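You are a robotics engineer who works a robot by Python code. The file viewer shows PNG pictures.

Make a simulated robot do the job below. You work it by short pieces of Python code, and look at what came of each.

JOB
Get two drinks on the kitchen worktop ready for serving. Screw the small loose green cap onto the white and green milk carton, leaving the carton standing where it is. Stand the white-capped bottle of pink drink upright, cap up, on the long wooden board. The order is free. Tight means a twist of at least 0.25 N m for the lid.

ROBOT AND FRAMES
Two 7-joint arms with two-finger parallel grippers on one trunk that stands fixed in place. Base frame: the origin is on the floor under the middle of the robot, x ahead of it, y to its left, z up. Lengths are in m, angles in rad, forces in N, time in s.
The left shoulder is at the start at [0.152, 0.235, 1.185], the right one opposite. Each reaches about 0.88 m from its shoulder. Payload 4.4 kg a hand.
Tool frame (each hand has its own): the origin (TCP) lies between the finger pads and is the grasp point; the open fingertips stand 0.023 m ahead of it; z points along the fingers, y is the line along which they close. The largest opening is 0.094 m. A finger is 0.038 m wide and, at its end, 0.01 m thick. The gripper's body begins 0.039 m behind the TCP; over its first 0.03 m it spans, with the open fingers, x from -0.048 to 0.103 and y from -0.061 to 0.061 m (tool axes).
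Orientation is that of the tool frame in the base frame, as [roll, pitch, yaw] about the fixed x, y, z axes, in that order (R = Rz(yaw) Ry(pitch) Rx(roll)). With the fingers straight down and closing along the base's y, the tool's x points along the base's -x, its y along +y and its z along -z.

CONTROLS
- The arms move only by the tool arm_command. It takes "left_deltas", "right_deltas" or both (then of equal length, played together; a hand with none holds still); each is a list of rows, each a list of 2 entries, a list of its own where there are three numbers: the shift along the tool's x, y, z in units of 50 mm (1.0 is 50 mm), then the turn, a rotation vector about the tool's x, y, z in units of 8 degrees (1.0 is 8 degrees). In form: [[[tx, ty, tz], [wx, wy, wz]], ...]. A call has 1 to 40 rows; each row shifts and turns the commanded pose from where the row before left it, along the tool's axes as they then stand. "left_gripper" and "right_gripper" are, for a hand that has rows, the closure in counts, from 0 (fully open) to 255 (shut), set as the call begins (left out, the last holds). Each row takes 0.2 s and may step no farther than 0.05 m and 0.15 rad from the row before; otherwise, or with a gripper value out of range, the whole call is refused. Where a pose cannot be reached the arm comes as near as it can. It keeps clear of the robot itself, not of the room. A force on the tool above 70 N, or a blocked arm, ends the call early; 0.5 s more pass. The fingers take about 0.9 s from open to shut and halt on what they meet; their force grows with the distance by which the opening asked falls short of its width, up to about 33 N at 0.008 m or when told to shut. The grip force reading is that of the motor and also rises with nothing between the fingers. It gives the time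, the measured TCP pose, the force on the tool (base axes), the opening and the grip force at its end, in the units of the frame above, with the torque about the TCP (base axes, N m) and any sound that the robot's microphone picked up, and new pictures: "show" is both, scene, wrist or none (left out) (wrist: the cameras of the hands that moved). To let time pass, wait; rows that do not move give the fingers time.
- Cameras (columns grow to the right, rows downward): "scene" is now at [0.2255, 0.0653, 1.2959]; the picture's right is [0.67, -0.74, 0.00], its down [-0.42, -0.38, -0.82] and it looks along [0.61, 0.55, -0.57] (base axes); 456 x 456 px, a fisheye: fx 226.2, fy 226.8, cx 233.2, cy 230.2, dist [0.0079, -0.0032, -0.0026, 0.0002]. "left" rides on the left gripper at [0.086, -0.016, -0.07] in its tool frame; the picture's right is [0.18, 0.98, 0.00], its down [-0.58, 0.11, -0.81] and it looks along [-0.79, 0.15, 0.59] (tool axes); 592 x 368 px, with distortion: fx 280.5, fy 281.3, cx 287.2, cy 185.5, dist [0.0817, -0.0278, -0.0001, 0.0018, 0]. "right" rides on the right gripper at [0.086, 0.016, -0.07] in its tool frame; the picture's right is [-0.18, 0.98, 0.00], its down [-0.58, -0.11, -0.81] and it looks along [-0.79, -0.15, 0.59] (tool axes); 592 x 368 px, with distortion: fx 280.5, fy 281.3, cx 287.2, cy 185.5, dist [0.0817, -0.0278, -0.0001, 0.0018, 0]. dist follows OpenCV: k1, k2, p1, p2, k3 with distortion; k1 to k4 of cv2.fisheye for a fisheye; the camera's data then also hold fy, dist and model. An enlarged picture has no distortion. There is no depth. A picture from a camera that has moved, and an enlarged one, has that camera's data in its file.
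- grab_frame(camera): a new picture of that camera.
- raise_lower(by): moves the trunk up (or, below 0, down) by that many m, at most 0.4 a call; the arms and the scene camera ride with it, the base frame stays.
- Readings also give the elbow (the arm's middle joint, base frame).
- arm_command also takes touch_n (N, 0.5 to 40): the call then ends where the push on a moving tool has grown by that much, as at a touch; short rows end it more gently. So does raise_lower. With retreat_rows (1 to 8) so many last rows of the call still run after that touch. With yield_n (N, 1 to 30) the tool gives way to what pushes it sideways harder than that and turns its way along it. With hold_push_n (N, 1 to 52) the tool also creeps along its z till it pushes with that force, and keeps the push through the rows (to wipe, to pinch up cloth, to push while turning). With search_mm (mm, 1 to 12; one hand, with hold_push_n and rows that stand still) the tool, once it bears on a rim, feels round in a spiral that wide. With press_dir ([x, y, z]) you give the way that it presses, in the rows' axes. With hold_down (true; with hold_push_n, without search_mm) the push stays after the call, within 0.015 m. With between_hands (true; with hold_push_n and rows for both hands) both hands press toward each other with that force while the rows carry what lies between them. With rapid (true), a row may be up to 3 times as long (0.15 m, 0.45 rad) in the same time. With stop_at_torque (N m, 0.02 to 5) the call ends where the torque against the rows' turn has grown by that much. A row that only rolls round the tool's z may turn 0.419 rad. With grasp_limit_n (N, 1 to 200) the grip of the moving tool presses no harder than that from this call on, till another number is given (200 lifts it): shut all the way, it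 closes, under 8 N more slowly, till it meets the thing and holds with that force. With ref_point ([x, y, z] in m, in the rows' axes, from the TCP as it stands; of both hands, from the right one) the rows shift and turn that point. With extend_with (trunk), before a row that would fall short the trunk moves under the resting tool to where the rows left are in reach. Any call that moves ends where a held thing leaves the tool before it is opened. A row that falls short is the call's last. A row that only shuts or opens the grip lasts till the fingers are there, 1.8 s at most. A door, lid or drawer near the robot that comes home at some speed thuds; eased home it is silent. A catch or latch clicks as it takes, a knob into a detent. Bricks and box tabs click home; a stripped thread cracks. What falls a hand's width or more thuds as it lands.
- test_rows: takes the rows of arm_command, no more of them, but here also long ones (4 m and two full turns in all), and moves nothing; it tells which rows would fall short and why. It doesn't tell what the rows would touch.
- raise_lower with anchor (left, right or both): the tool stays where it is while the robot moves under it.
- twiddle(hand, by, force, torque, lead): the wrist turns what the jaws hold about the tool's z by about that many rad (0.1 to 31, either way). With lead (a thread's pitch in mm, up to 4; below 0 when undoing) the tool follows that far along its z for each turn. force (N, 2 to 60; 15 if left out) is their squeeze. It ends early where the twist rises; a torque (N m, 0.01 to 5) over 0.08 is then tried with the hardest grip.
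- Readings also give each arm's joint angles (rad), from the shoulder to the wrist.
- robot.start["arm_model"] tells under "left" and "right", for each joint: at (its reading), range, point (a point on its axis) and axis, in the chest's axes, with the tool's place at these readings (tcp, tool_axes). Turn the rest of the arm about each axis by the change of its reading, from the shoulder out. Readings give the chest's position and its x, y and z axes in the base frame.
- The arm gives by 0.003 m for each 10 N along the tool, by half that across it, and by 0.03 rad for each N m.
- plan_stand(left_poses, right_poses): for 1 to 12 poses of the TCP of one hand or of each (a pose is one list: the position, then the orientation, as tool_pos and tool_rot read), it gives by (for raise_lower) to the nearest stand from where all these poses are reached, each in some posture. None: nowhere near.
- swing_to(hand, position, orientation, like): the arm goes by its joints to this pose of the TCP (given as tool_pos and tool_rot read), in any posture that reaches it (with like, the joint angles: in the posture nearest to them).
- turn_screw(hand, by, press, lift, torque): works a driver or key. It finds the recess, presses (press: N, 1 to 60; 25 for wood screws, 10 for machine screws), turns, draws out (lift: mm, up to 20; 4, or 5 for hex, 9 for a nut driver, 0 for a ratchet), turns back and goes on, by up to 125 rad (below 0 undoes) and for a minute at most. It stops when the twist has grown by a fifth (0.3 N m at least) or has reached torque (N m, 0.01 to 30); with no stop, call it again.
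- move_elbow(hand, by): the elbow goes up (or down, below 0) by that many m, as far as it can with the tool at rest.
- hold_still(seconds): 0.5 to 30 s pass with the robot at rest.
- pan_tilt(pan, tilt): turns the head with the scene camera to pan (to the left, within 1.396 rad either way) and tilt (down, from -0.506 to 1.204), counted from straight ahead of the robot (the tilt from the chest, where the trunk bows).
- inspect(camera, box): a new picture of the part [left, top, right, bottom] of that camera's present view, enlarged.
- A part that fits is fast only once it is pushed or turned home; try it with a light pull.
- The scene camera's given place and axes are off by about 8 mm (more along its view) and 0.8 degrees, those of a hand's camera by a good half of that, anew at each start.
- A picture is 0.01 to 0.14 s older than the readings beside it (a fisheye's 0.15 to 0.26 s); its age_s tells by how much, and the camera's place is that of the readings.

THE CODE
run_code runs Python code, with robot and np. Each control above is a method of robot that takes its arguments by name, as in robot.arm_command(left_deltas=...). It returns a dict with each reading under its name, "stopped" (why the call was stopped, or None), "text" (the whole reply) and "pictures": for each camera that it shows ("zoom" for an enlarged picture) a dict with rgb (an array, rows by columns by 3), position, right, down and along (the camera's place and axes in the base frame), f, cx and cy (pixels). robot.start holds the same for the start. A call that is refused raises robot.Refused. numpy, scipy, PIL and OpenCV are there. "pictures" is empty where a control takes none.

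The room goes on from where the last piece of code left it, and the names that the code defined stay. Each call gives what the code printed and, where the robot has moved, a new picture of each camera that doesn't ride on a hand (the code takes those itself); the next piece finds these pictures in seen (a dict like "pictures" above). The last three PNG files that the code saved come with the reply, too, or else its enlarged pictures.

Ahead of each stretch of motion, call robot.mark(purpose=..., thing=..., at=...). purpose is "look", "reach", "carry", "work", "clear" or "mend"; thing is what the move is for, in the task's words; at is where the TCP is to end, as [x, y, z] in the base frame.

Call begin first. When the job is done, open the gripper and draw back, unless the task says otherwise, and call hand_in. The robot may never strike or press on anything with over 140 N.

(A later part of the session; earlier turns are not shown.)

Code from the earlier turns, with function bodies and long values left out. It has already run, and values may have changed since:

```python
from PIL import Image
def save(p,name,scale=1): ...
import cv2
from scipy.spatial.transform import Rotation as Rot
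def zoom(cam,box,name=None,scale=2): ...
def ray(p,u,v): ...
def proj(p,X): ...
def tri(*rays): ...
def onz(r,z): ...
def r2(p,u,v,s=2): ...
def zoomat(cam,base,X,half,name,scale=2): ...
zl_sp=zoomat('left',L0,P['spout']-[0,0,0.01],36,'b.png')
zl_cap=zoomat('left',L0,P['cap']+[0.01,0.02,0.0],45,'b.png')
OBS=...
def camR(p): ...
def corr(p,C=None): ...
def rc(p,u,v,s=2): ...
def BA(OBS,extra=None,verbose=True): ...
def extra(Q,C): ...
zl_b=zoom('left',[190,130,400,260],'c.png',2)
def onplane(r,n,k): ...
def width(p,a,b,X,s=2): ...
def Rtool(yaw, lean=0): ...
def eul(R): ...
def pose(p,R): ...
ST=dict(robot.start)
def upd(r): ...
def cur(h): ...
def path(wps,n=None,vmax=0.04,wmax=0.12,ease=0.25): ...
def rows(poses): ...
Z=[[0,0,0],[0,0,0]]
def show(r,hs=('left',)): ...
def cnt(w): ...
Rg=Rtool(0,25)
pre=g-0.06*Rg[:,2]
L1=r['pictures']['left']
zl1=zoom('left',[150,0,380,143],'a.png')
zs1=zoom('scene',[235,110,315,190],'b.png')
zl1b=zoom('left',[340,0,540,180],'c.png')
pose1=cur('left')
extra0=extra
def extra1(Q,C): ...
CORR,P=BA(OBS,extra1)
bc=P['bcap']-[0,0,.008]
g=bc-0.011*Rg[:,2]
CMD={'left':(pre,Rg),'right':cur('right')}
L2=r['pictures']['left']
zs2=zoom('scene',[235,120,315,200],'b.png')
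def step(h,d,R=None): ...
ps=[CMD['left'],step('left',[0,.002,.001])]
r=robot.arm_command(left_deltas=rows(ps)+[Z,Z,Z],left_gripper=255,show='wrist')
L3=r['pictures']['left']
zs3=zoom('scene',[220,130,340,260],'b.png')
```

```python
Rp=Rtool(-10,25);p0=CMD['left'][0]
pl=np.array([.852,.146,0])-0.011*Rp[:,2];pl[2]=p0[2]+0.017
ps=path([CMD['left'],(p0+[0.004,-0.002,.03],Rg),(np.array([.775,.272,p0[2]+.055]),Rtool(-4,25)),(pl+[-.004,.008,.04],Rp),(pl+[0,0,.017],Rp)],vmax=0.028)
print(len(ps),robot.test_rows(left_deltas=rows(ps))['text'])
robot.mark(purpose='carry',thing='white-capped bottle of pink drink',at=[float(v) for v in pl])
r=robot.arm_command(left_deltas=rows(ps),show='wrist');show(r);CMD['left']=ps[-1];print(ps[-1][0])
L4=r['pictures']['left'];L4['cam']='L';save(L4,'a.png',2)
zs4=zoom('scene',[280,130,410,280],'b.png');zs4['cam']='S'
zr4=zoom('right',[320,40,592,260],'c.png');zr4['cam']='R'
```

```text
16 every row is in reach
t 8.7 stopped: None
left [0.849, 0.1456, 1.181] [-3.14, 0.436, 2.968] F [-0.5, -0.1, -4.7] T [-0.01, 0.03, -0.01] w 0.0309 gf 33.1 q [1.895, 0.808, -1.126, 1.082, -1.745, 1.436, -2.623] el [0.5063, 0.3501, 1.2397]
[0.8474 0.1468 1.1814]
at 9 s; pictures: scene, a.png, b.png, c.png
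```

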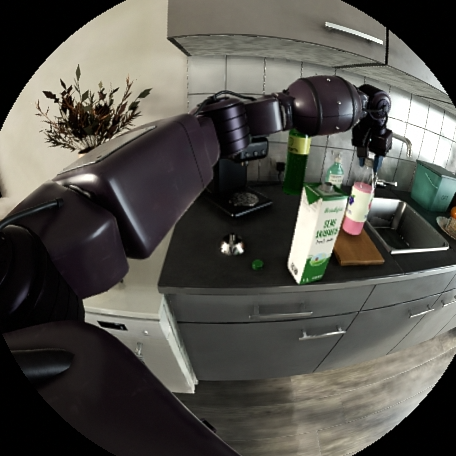

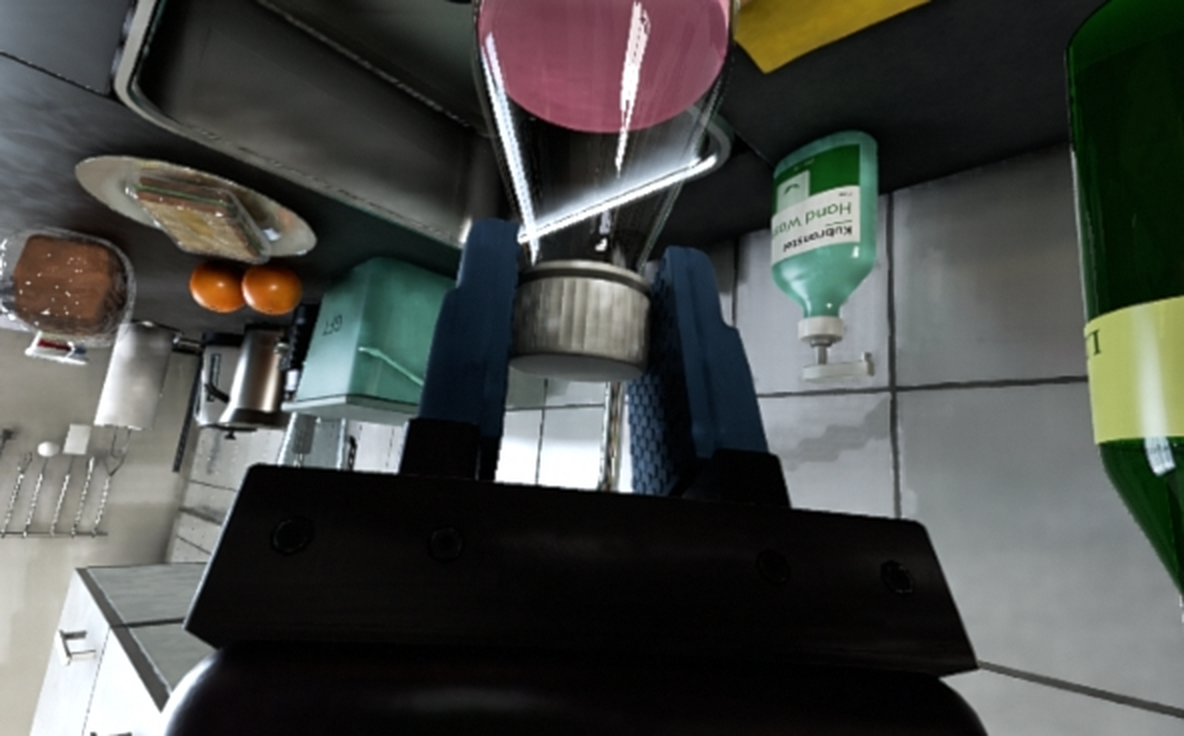

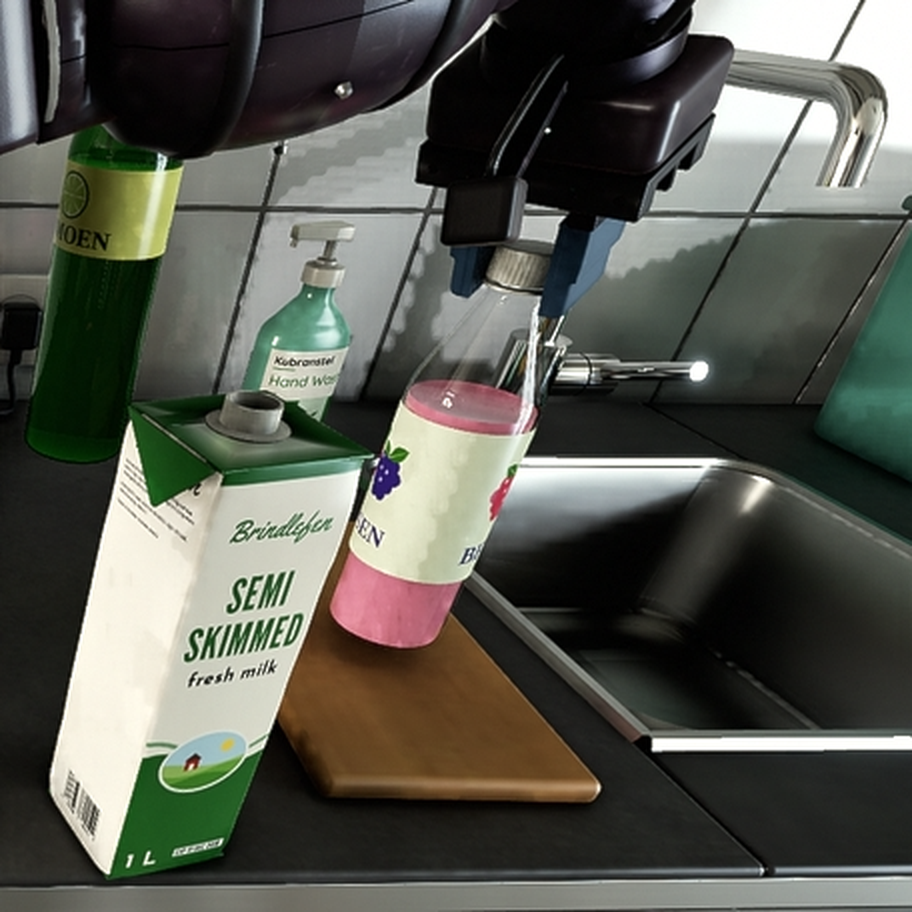

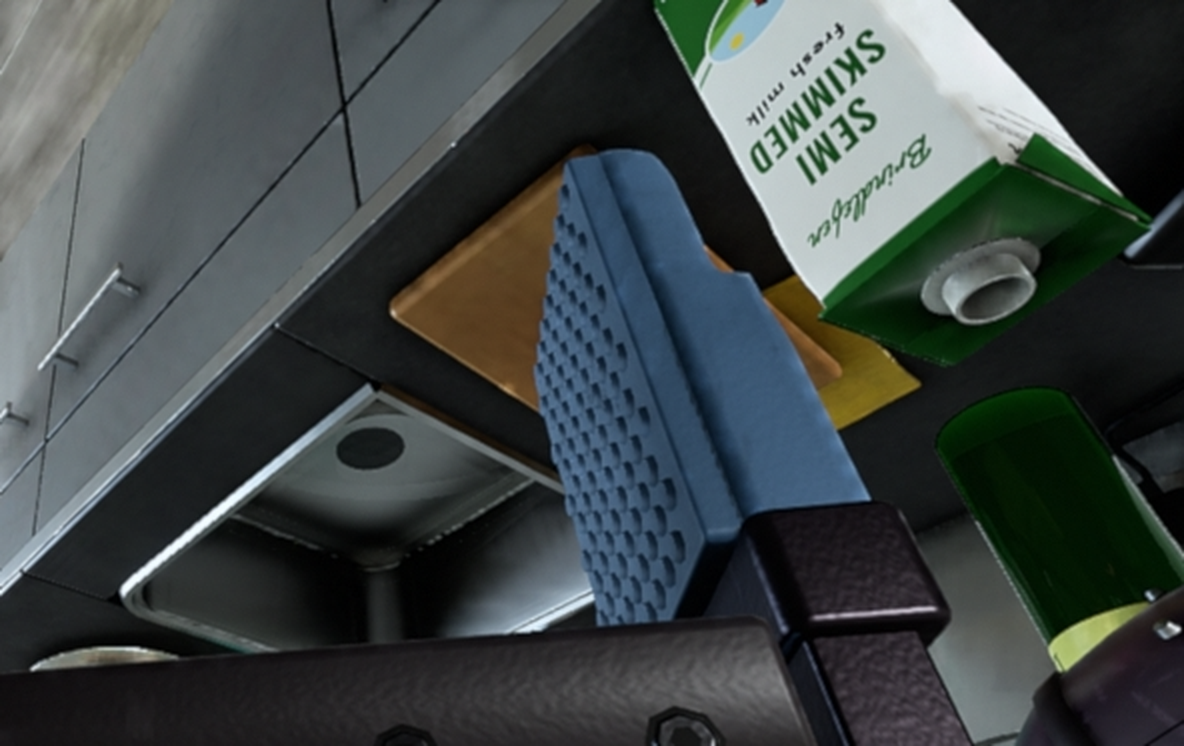

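```python
dz=np.cumsum([0,.004,.004,.003,.002,.0015,.0015,.0015,.0015,.0015,.0015,.0015,.0015,.0015,.0015,.0015])
ps=[step('left',[0,0,-d]) for d in dz]
r=robot.arm_command(left_deltas=rows(ps),touch_n=3.0,show='wrist');show(r);print(r['text'][:300])
L5=r['pictures']['left'];L5['cam']='L';save(L5,'a.png',2)
zs5=zoom('scene',[300,150,400,270],'b.png');zs5['cam']='S'
```

```text
t 10.9 stopped: stopped in row 9 (left hand): the force on the tool changed by as much as was asked; the commanded pose now lies on the row's line, as far along as the tool got
left [0.848, 0.1459, 1.1652] [-3.14, 0.432, 2.97] F [-0.6, -0.3, -3.7] T [-0.02, 0.06, 0.01] w 0.0309 gf 32.9 q [1.873, 0.815, -1.131, 1.112, -1.754, 1.419, -2.604] el [0.5049, 0.3543, 1.236]
t: 10.9
left_tool_pos: [0.848, 0.1459, 1.1652]
left_tool_rot: [-3.14, 0.432, 2.97]
left_force: [-0.6, -0.3, -3.7]
left_torque: [-0.02, 0.06, 0.01]
left_width: 0.0309
left_gripper_force: 32.9
left_joint angles: [1.873, 0.815, -1.131, 1.112, -1.754, 1.419, -2.604]
left_elbow: [0.5049, 0.3543, 1.236]
r
at 11 s; pictures: scene, a.png, b.png
```

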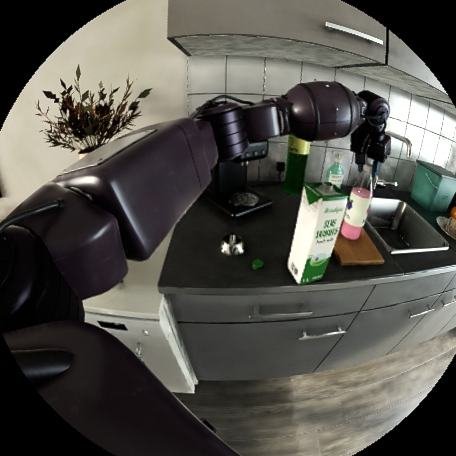

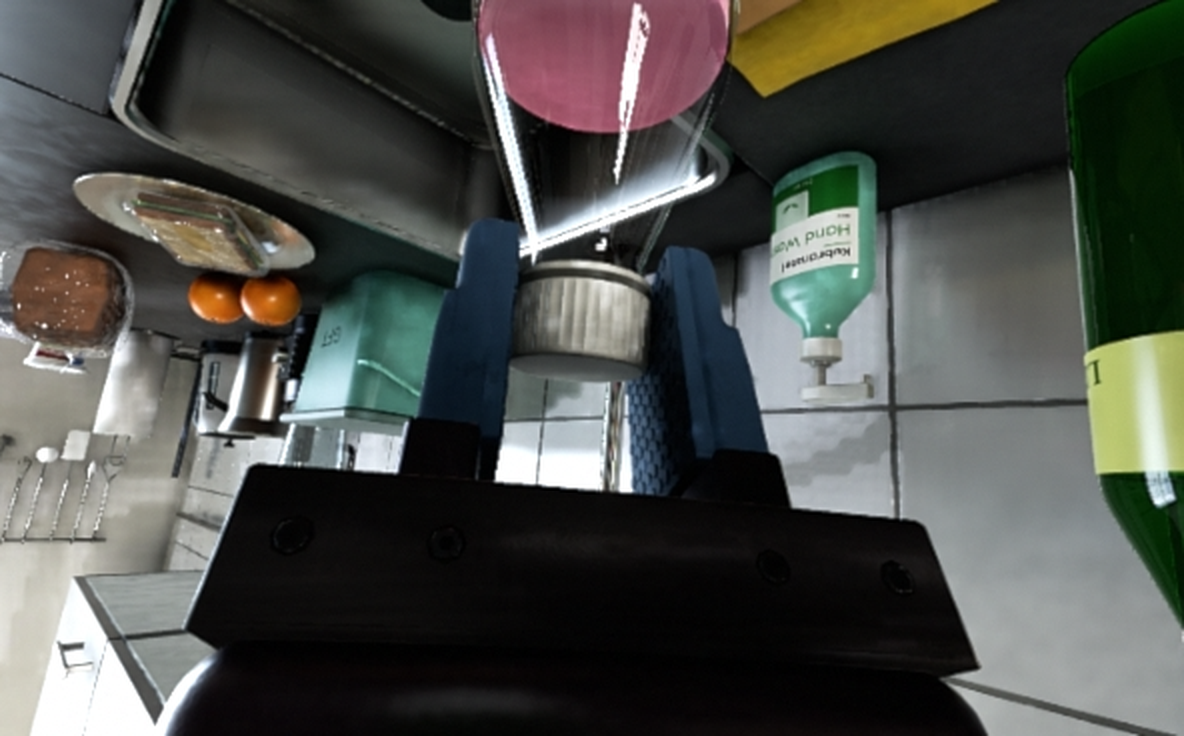

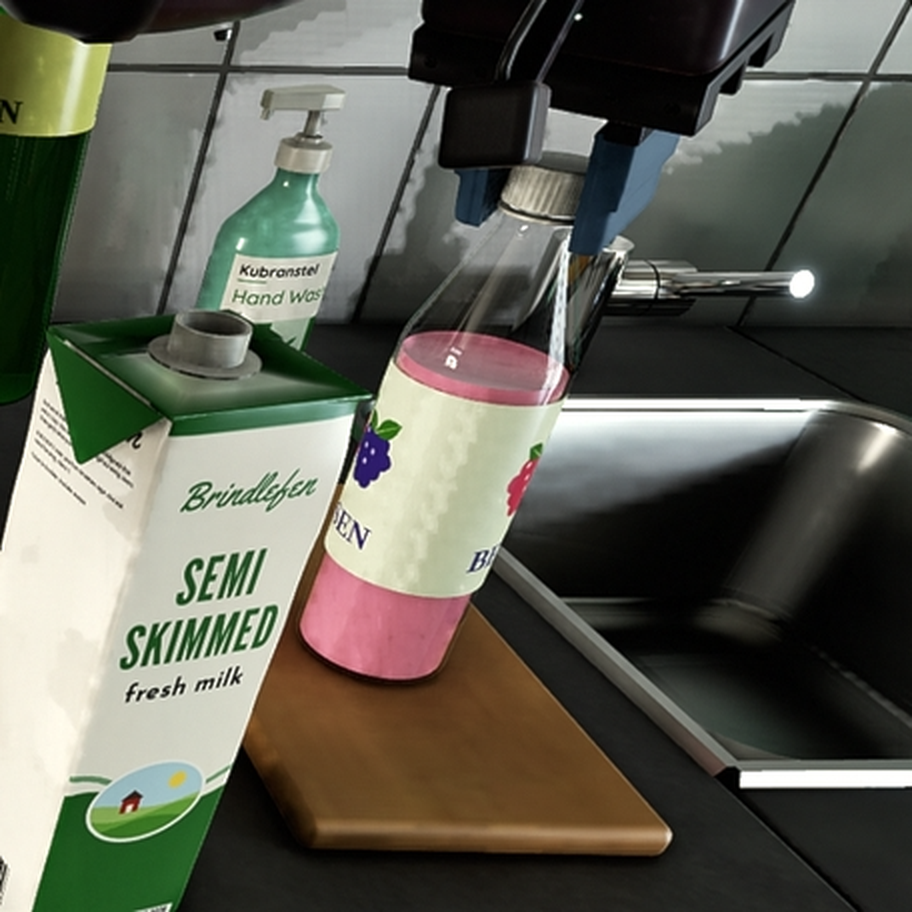

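```python
def overlay(p,segs,name,scale=2,col=(255,0,0)):
    im=np.array(Image.fromarray(np.asarray(p['rgb']).astype('uint8')).resize((p['rgb'].shape[1]*scale,p['rgb'].shape[0]*scale),Image.LANCZOS))
    q=corr(p)
    for s in segs:
        uv=(proj(q,np.array(s))+.5)*scale-.5
        cv2.polylines(im,[np.round(uv*16).astype(np.int32)],False,col,1,cv2.LINE_AA,4)
    Image.fromarray(im).save(name)
def rect(pose_,x0,x1,y,z):
    p,R=pose_;return [p+R@np.array(v) for v in [(x0,-y,z),(x1,-y,z),(x1,y,z),(x0,y,z),(x0,-y,z)]]
def circ(c,r,R=np.eye(3)):
    t=np.linspace(0,2*np.pi,60);return [c+R@np.array([r*np.cos(a),r*np.sin(a),0]) for a in t]
overlay(zs1,[rect(pose1,-.048,.048,.052,z) for z in (-.062,-.095)],'a.png')
now=cur('left')
zs6=zoom('scene',[290,50,420,180]);zs6['cam']='S'
overlay(zs6,[rect(now,-.048,.048,.052,z) for z in (-.062,-.095)]+[circ(now[0]-.162*now[1][:,2],.055,now[1])],'b.png')
cap=P['cap'].copy();sp=P['spout'].copy()
Rc=Rtool(45)
ps=[now,(now[0]-0.06*now[1][:,2],now[1]),(np.array([.70,.25,1.23]),Rtool(20,12)),(np.array([cap[0],cap[1],1.15]),Rc),(np.array([cap[0],cap[1],.943]),Rc),(np.array([cap[0],cap[1],1.15]),Rc),(np.array([cap[0],cap[1],1.2]),Rtool(120)),(sp+[0,0,.05],Rtool(200)),(sp+[0,0,.02],Rtool(270))]+[(sp+[0,0,.016],Rtool(y)) for y in range(270,-61,-30)]
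print(robot.test_rows(left_deltas=rows(ps))['text'])
```

```text
left hand would fall short: row 20 (row 20: joint 6, 7 at its end (1 is at the shoulder); short by 0.0 m and 0.07 rad; another posture of the arm reaches the last pose; with extend_with the robot looks for a place from which the rows are in reach)
at 11 s; pictures: scene, a.png, b.png
```

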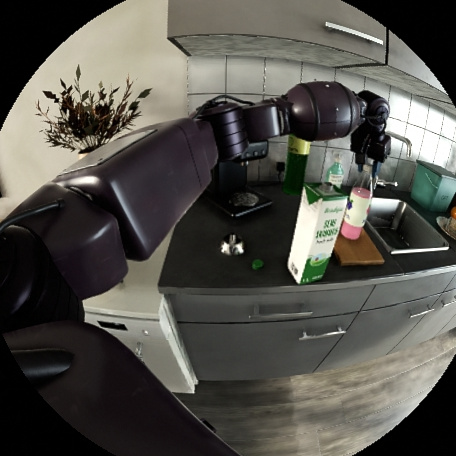

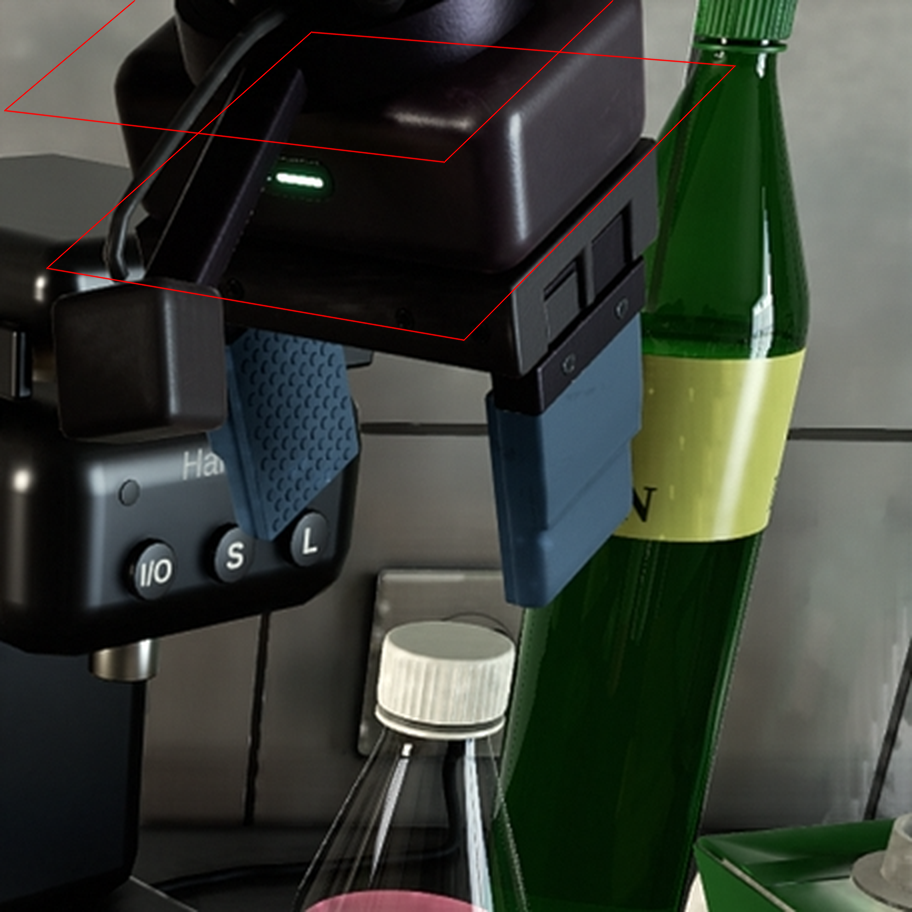

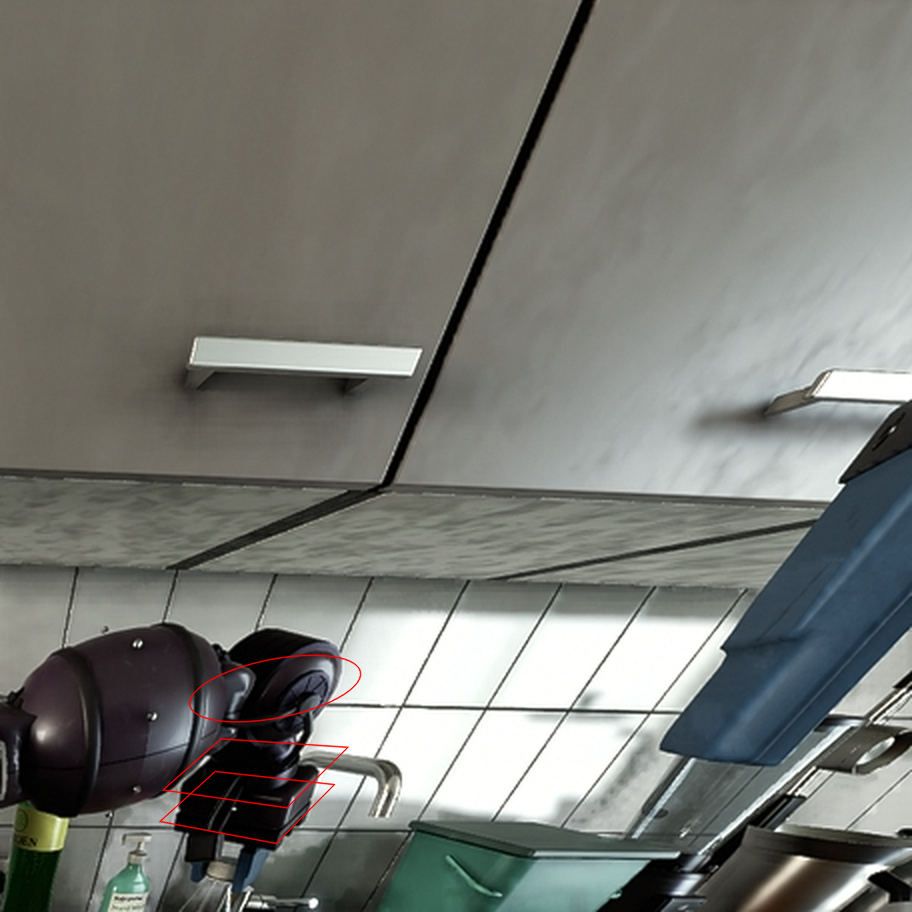

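```python
CMD['left']=(np.array([pl[0],pl[1],1.1655]),Rp)
p1=step('left',[0,0,-.001])
up=p1[0]-0.055*Rp[:,2]
robot.mark(purpose='clear',thing='white-capped bottle of pink drink',at=[float(v) for v in up+[-.03,.012,.012]])
ps=path([p1,(p1[0]-0.035*Rp[:,2],Rp),(up+[-.03,.012,.012],Rtool(-6,23))],vmax=0.025)
r=robot.arm_command(left_deltas=rows([CMD['left'],p1])+[Z,Z,Z,Z]+rows(ps),left_gripper=cnt(0.06),show='wrist');show(r);CMD['left']=ps[-1];print(ps[-1][0])
L6=r['pictures']['left'];L6['cam']='L';save(L6,'a.png',2)
zs7=zoom('scene',[300,150,400,270],'b.png');zs7['cam']='S'
```

```text
t 14.0 stopped: None
left [0.7957, 0.1625, 1.2271] [3.137, 0.404, 3.032] F [0.0, 0.3, 0.7] T [0.0, 0.0, -0.01] w 0.06 gf 0.0 q [1.936, 0.932, -1.103, 1.286, -1.698, 1.569, -2.47] el [0.4859, 0.3895, 1.2683]
[0.7945 0.1628 1.2263]
at 14 s; pictures: scene, a.png, b.png
```

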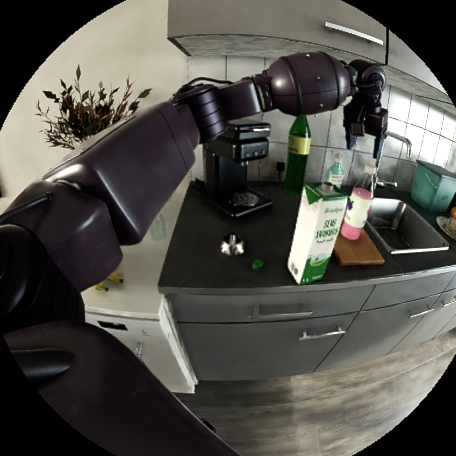

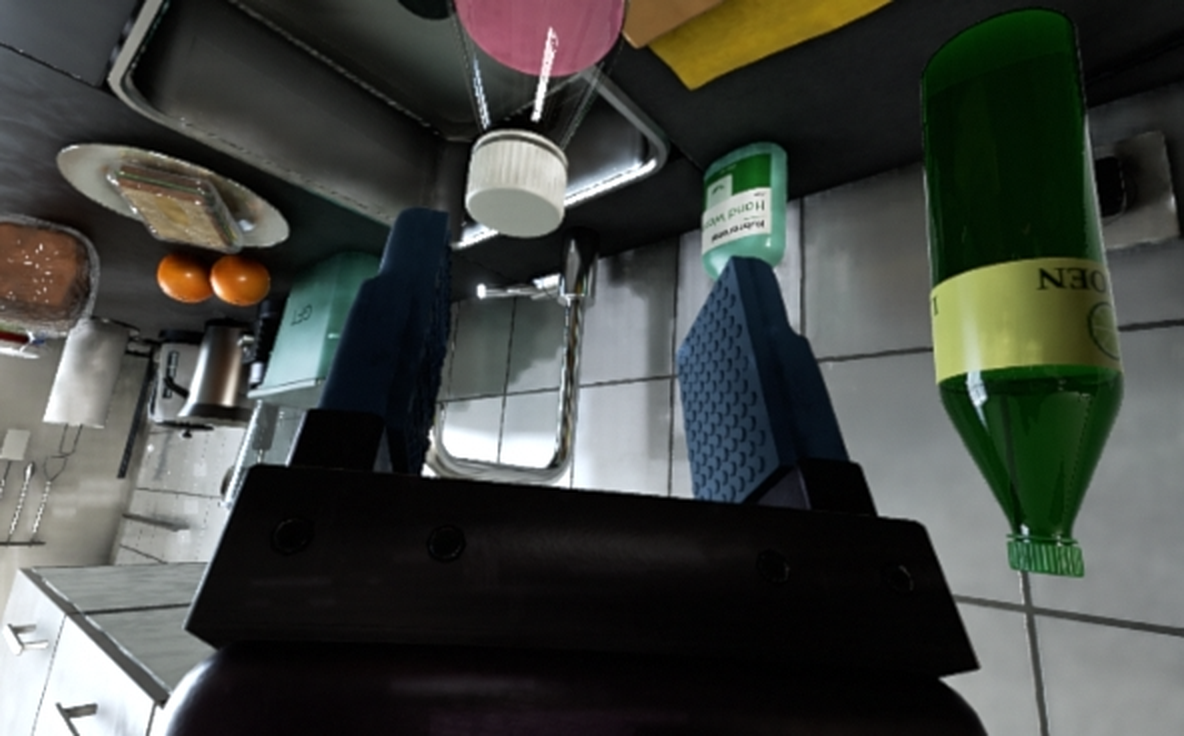

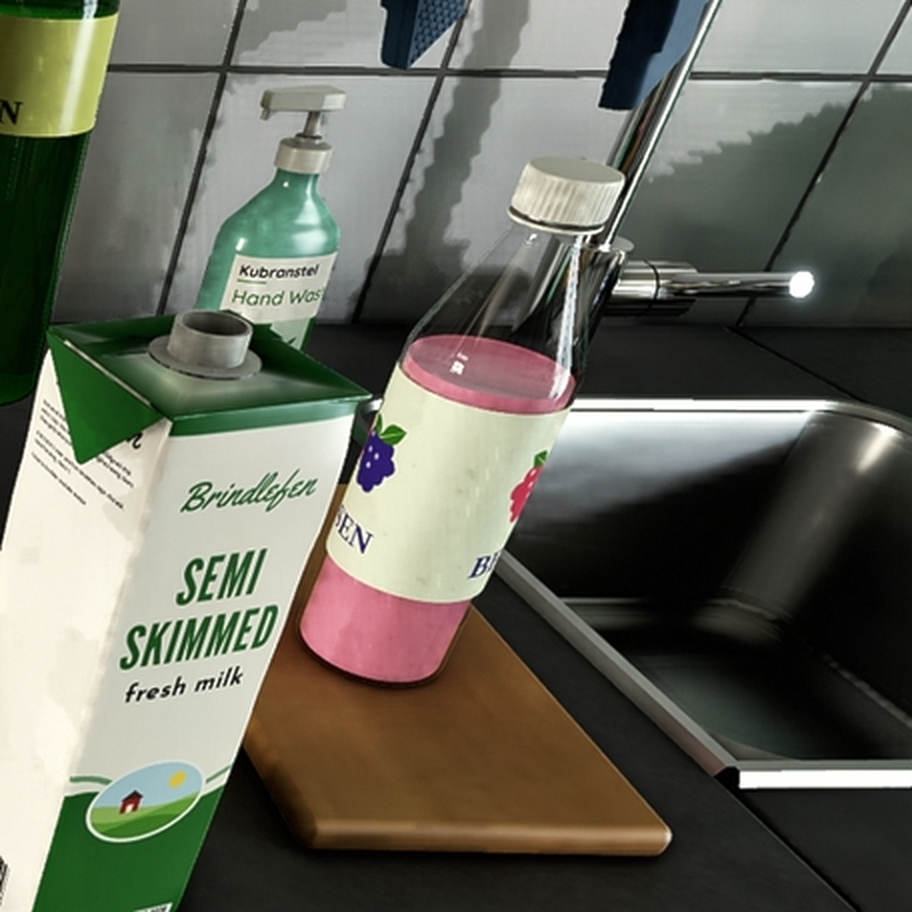

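```python
cc=(P['top_FL']+P['top_FR']+P['top_BL']+P['top_BR'])/4
cd=(P['top_BL']-P['top_FL']+P['top_BR']-P['top_FR']);cu=(P['top_FR']-P['top_FL']+P['top_BR']-P['top_BL'])
cyaw=(np.degrees(np.arctan2(cd[1],cd[0]))+np.degrees(np.arctan2(cu[1],cu[0]))+90)/2;print(cc,cyaw,np.linalg.norm(cd)/2,np.linalg.norm(cu)/2)
def boxpts(x,y,z,n=7): return np.array(np.meshgrid(np.linspace(*x,n),np.linspace(*y,n),np.linspace(*z,n))).reshape(3,-1).T
def handpts(w,side=-1): return np.vstack([boxpts((-.02,.02),(-w/2-.014,w/2+.014),(-.04,.023)),boxpts((-.033,.033),(-.052,.052),(-.21,-.039)),boxpts((.03,.11),(side*.016-.022,side*.016+.022),(-.1,-.045))])
def clr(ps,w):
    H=handpts(w);Rz=Rot.from_euler('z',cyaw,degrees=True).as_matrix();out=[]
    for p,R in ps:
        X=((H@R.T+p)-[cc[0],cc[1],1.035])@Rz
        out.append(np.linalg.norm(np.maximum(np.abs(X)-[.035,.036,.117],0),axis=1).min())
    return np.round(out,3)
ps=path([CMD['left'],(np.array([.69,.265,1.222]),Rtool(14,12)),(np.array([.585,.296,1.17]),Rtool(36,2)),(np.array([cap[0],cap[1]+.002,1.08]),Rc),(np.array([cap[0],cap[1],.99]),Rc)],vmax=0.036)
print(clr(ps,.06),robot.test_rows(left_deltas=rows(ps))['text'])
assert clr(ps,.06).min()>0.017
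robot.mark(purpose='reach',thing='small loose green cap',at=[float(cap[0]),float(cap[1]),0.944])
r=robot.arm_command(left_deltas=rows(ps),left_gripper=cnt(0.05),show='wrist');show(r);CMD['left']=ps[-1];print(ps[-1][0])
L7=r['pictures']['left'];L7['cam']='L';save(L7,'a.png',2)
pose7=cur('left');w7=ST['left_width']
zl7=zoom('left',[190,50,400,180],'b.png');zl7['cam']='L'
zs8=zoom('scene',[222,205,298,281],'c.png');zs8['cam']='S'
print(proj(corr(zl7),cap)*2)
```

```text
[0.6311 0.1848 1.1387] 58.749143155425635 0.06449440152736816 0.0662587040105575
[0.073 0.073 0.075 0.078 0.076 0.059 0.049 0.044 0.032 0.02  0.028 0.027
 0.023 0.022 0.021 0.021 0.021 0.021] every row is in reach
t 17.8 stopped: None
left [0.567, 0.2845, 0.9892] [-3.14, 0.001, -2.361] F [0.2, -0.2, 0.2] T [0.01, -0.01, -0.03] w 0.05 gf 0.0 q [1.457, 1.431, -1.196, 2.079, -1.552, 1.422, -1.37] el [0.3561, 0.552, 1.203]
[0.568  0.2858 0.99  ]
[[562.3548 269.4539]]
at 18 s; pictures: scene, a.png, b.png, c.png
```

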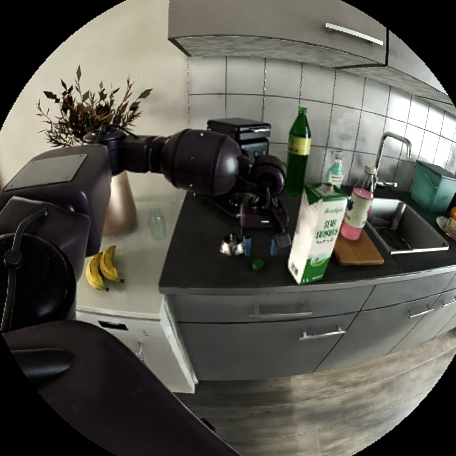

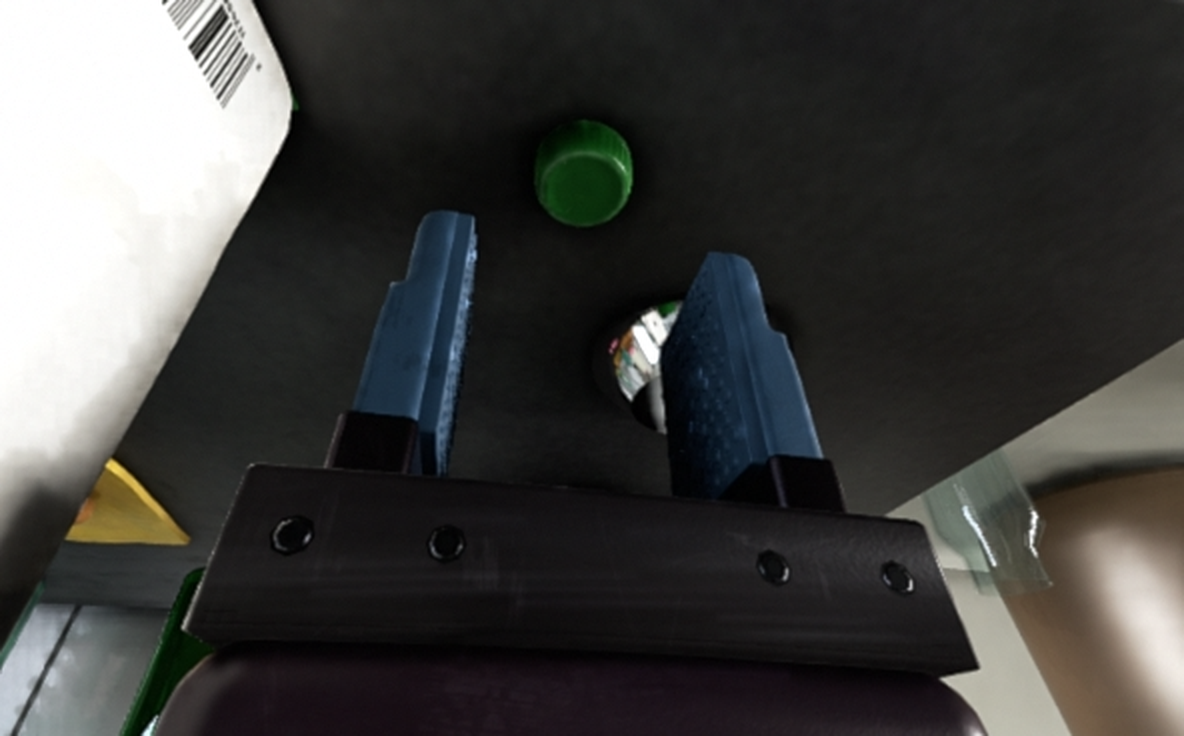

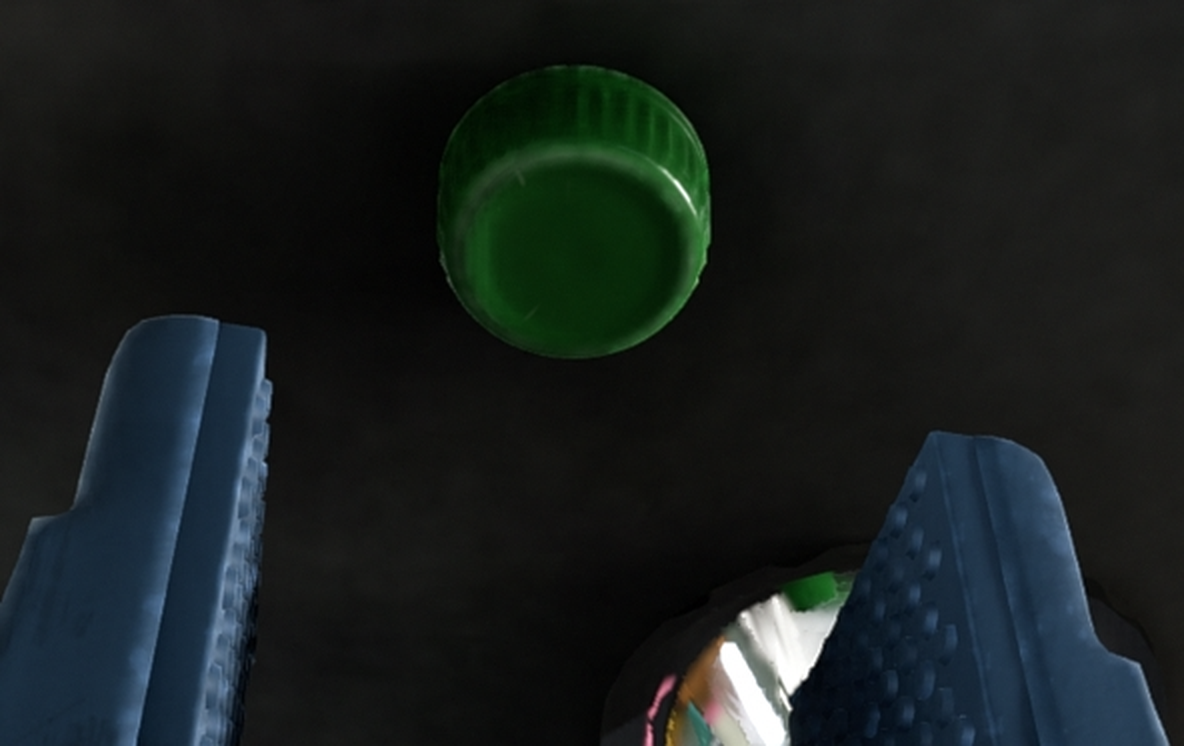

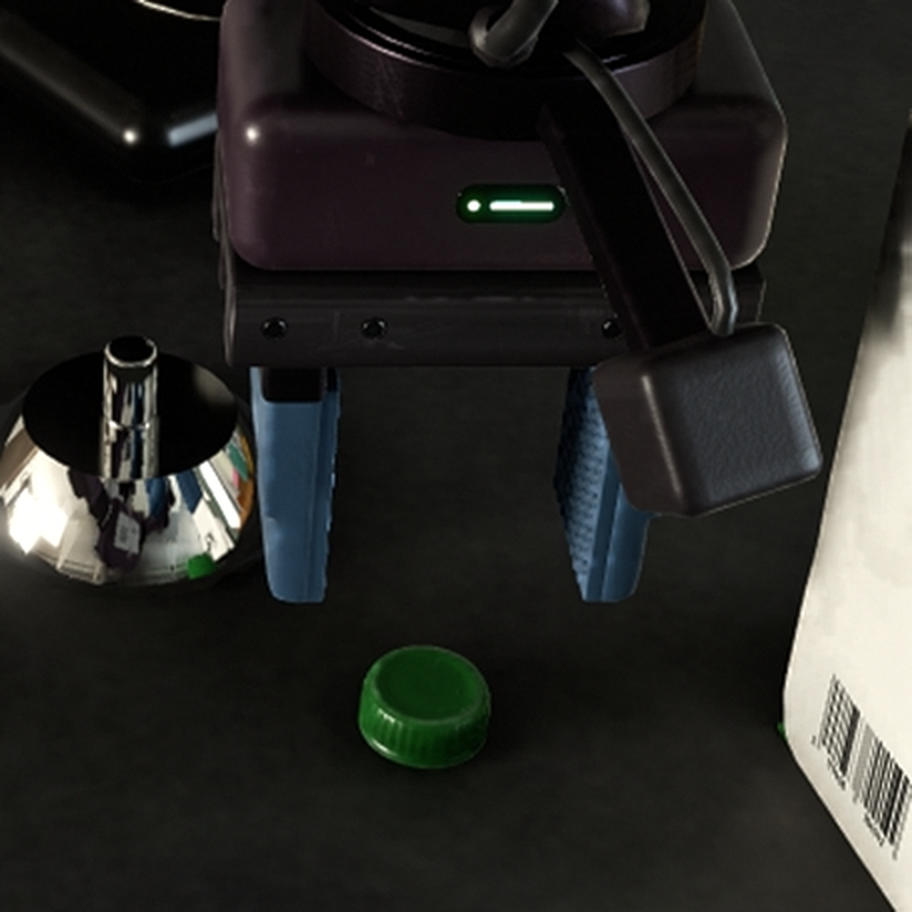

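```python
OBS['cap']+= [(zl7,574,260),(zs8,427,682)]
OBS['bot_BL']+=[(L7,299,107),(zs8,777,727)]
OBS['bar1']=[(L7,224,107),(zl_cap,174,503),(zs8,836,676)]
OBS['bar2']=[(L7,259,67),(zl_cap,188,457),(zs8,815,741)]
OBS['f7pp']=[(zl7,932,432),(zs8,323,602)]
OBS['f7mp']=[(zl7,265,330),(zs8,584,601)]
OBS['bcap'].append((L2,584,372))
OBS['btnS'].append((L2,869,398));OBS['btnIO'].append((L2,948,387));OBS['led'].append((L2,989,456))
OBS['boardBR'].append((L2,375,190));OBS['yellowBR']+=[(L2,445,210),(L4,767,73),(L6,692,91)]
def extra2(Q,C):
    p,R=pose7;a,c=[R.T@(Q[k]-p) for k in ('f7pp','f7mp')]
    return extra1(Q,C)+[(a[0]-.0187)/.0008,(c[0]-.0187)/.0008,(a[1]+c[1])/.0008,(a[2]-.023)/.001,(c[2]-.023)/.001]
CORR,P=BA(OBS,extra2)
for k in ('f7pp','f7mp','cap'): print(k,pose7[1].T@(P[k]-pose7[0]))
print('cap d',width(zl7,(437,215),(711,215),P['cap']-[0,0,.007]))
cap=P['cap'].copy()
segs=[circ(cap,.0125),circ(cap-[0,0,.0112],.0138)]
overlay(zl7,segs,'a.png');overlay(zs8,segs,'b.png')
```

```text
S [ 5.9698 -2.2363 -8.7745] [ 0.2185 -0.143  -1.3452] sd [1.1 1.1 0.7]
L [ -0.3863  -5.855  -11.5116] [-0.3078 -0.1008 -0.2254] sd [0.4 0.5 0.5]
R [-1.5751 -1.6984 -2.7212] [ 0.2157 -0.1674 -0.2217] sd [1.6 1.1 1.5]
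spout [0.6289 0.1836 1.1506] [1.1, 0.9, 0.2] [1.  0.4 0.8]
top_FL [0.5847 0.1735 1.1379] [1.0, 0.8] [1.1 0.6 0.9]
top_FR [0.641  0.1387 1.1379] [0.1, 0.2] [1.2 0.5 0.9]
top_BL [0.6178 0.2291 1.1392] [1.0, 0.8, 0.9] [0.9 0.4 0.8]
top_BR [0.6742 0.1942 1.1395] [0.3, 0.2] [1.1 0.5 0.8]
flaptip [0.5992 0.2015 1.1077] [0.6, 0.6, 0.2] [0.9 0.4 0.9]
seamL [0.6045 0.2072 1.1399] [0.6, 0.9, 0.3] [0.9 0.4 0.8]
seamR [0.6614 0.1721 1.1401] [0.2, 0.1] [1.  0.5 0.8]
cap [0.5656 0.2841 0.9298] [0.5, 0.4, 0.2, 0.9] [0.5 0.6 0.9]
funnel [0.58   0.3833 0.958 ] [0.4, 0.4] [1.2 0.9 1.5]
bot_BL [0.6177 0.2291 0.918 ] [0.7, 0.9, 0.4, 0.4] [1.  0.5 1.3]
bot_FL [0.5841 0.1743 0.918 ] [0.2, 0.4] [1.1 0.7 1.4]
bot_FR [0.6396 0.1398 0.918 ] [0.7, 0.4] [1.4 0.8 1.6]
doorx [0.7992 0.0009 0.7175] [0.3, 0.4, 0.5] [4.  1.5 5.3]
wseam [ 0.824  -0.0635  0.918 ] [0.1, 0.2] [3.7 1.5 3.2]
boardFR [0.8093 0.0109 0.9325] [0.1, 0.3] [9.1 1.4 8.9]
handle [0.7482 0.0066 0.6533] [0.2, 0.3, 0.2] [3.7 1.6 6. ]
boardBR [1.0187 0.199  0.9379] [0.9, 0.4, 0.3, 0.6] [3.  0.7 1.8]
house [0.605  0.158  0.9914] [0.6, 0.6, 0.8] [1.3 0.6 1.6]
bcap [0.6795 0.3303 1.1433] [1.1, 1.5, 1.7, 1.7] [1.  0.4 0.7]
boardBL [0.9187 0.3063 0.9387] [2.3, 0.1, 0.9] [2.9 0.6 2.1]
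yellowBR [1.0665 0.2512 0.9251] [0.5, 0.7, 1.0, 0.8, 1.2] [2.9 0.6 1.8]
btnS [0.7571 0.4574 1.1244] [0.3, 1.2, 1.1, 0.6] [1.8 1.2 1. ]
btnIO [0.7264 0.4634 1.1238] [0.5, 1.0, 0.0, 0.8] [1.5 1.2 0.9]
led [0.7184 0.4686 1.1474] [0.5, 0.5, 1.1, 1.0] [1.3 1.1 0.8]
f1pp [0.65   0.3667 1.1651] [0.7, 2.6] [0.7 0.4 0.5]
f1pm [0.6844 0.367  1.1807] [3.7, 2.8] [1.  0.6 0.7]
f1mp [0.6499 0.3    1.1647] [0.6, 1.6] [0.7 0.3 0.5]
bar1 [0.6086 0.2154 0.9474] [0.3, 0.4, 0.4] [1.3 0.5 1.5]
bar2 [0.6088 0.2167 0.9287] [0.1, 0.1, 0.0] [1.2 0.5 1.6]
f7pp [0.5363 0.2902 0.9668] [0.3, 0.5] [0.4 0.6 0.7]
f7mp [0.5724 0.2536 0.9668] [0.2, 0.5] [0.6 0.5 0.8]
f7pp [0.0178 0.0257 0.0224]
f7mp [ 0.018  -0.0257  0.0224]
cap [0.0013 0.0008 0.0594]
cap d 0.027294190936233843
at 18 s; pictures: a.png, b.png
```

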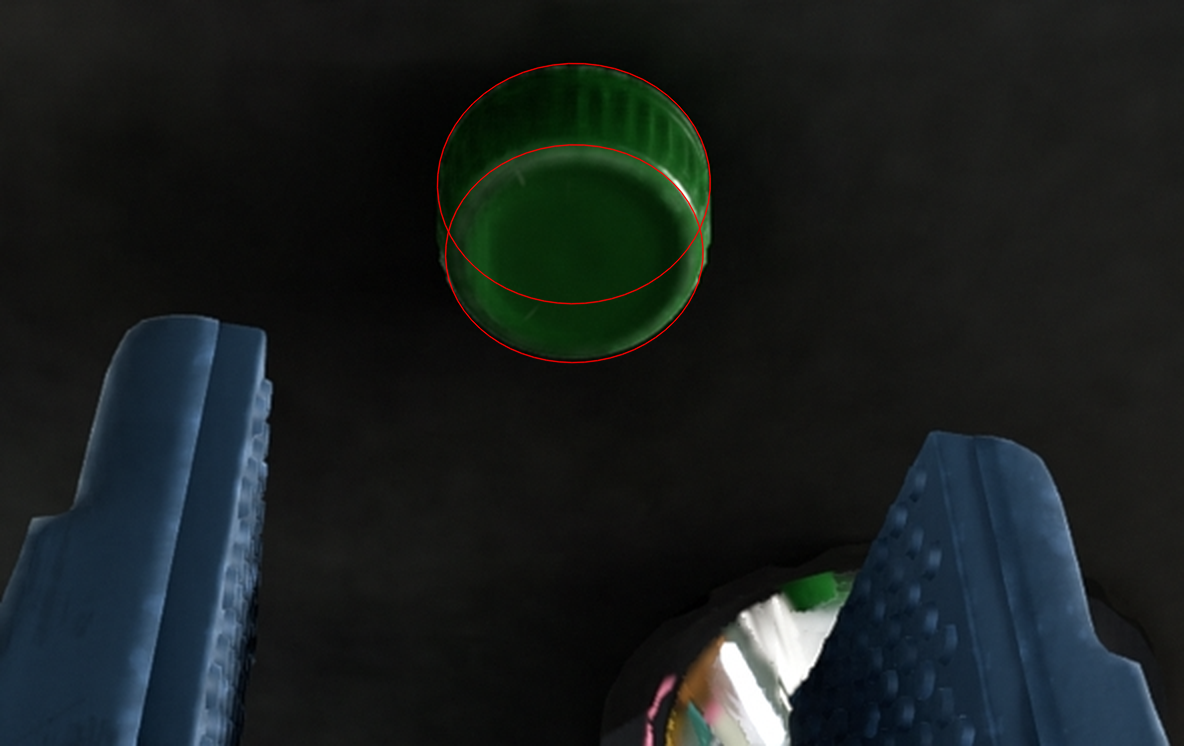

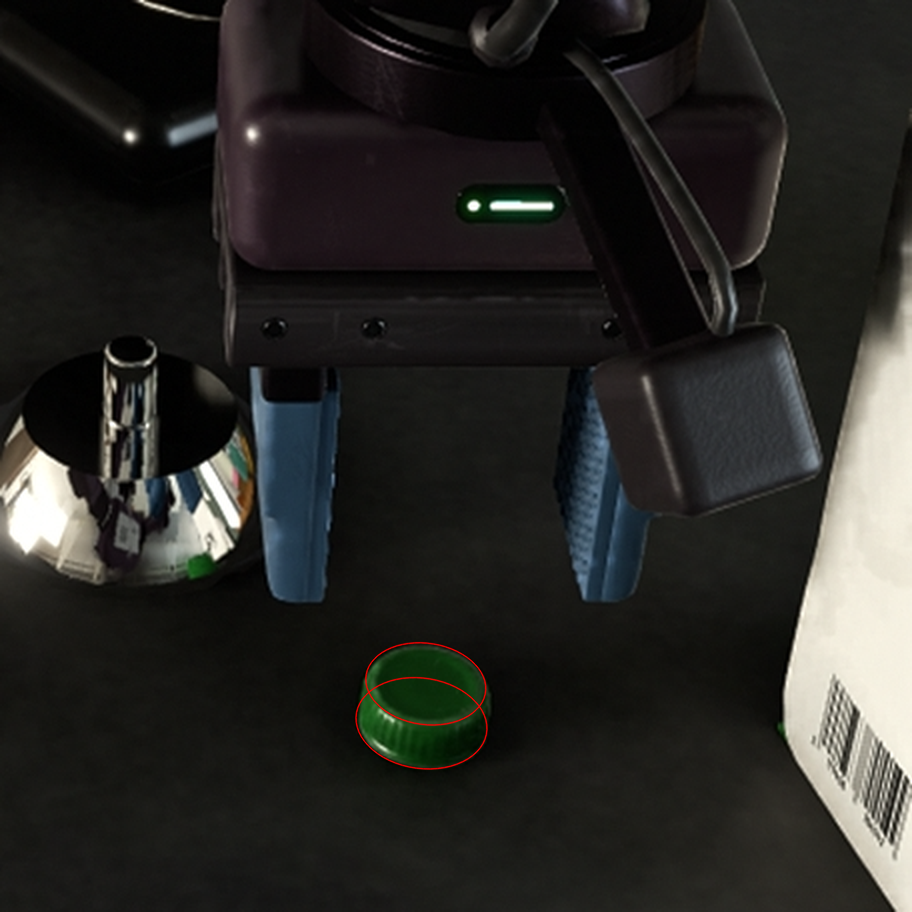

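```python
tg=np.array([cap[0]+.0007,cap[1]+.0009,0.9442])
ps=path([CMD['left'],(tg+[0,0,.02],Rc),(tg,Rc)],vmax=0.012,ease=0.3)
r=robot.arm_command(left_deltas=rows(ps),show='wrist');show(r);CMD['left']=ps[-1];print(ps[-1][0])
pose8=cur('left');print(pose8[1].T@(cap-pose8[0]))
zl8=zoom('left',[200,90,400,214]);zl8['cam']='L'
zs9=zoom('scene',[222,215,298,291]);zs9['cam']='S'
ctool=pose8[0]+pose8[1]@[0,0,.023]
overlay(zl8,segs+[rect(pose8,-.018,.018,.0257,.0224)],'a.png');overlay(zs9,segs+[rect(pose8,-.018,.018,.0257,.0224)],'b.png')
```

```text
t 19.2 stopped: None
left [0.5669, 0.284, 0.9429] [-3.14, 0.002, -2.361] F [0.4, 0.3, -0.6] T [0.0, 0.0, 0.02] w 0.05 gf 0.1 q [1.388, 1.391, -1.227, 2.065, -1.639, 1.36, -1.356] el [0.3588, 0.552, 1.1799]
[0.5663 0.285  0.9442]
[0.0009 0.001  0.0131]
at 19 s; pictures: scene, a.png, b.png
```

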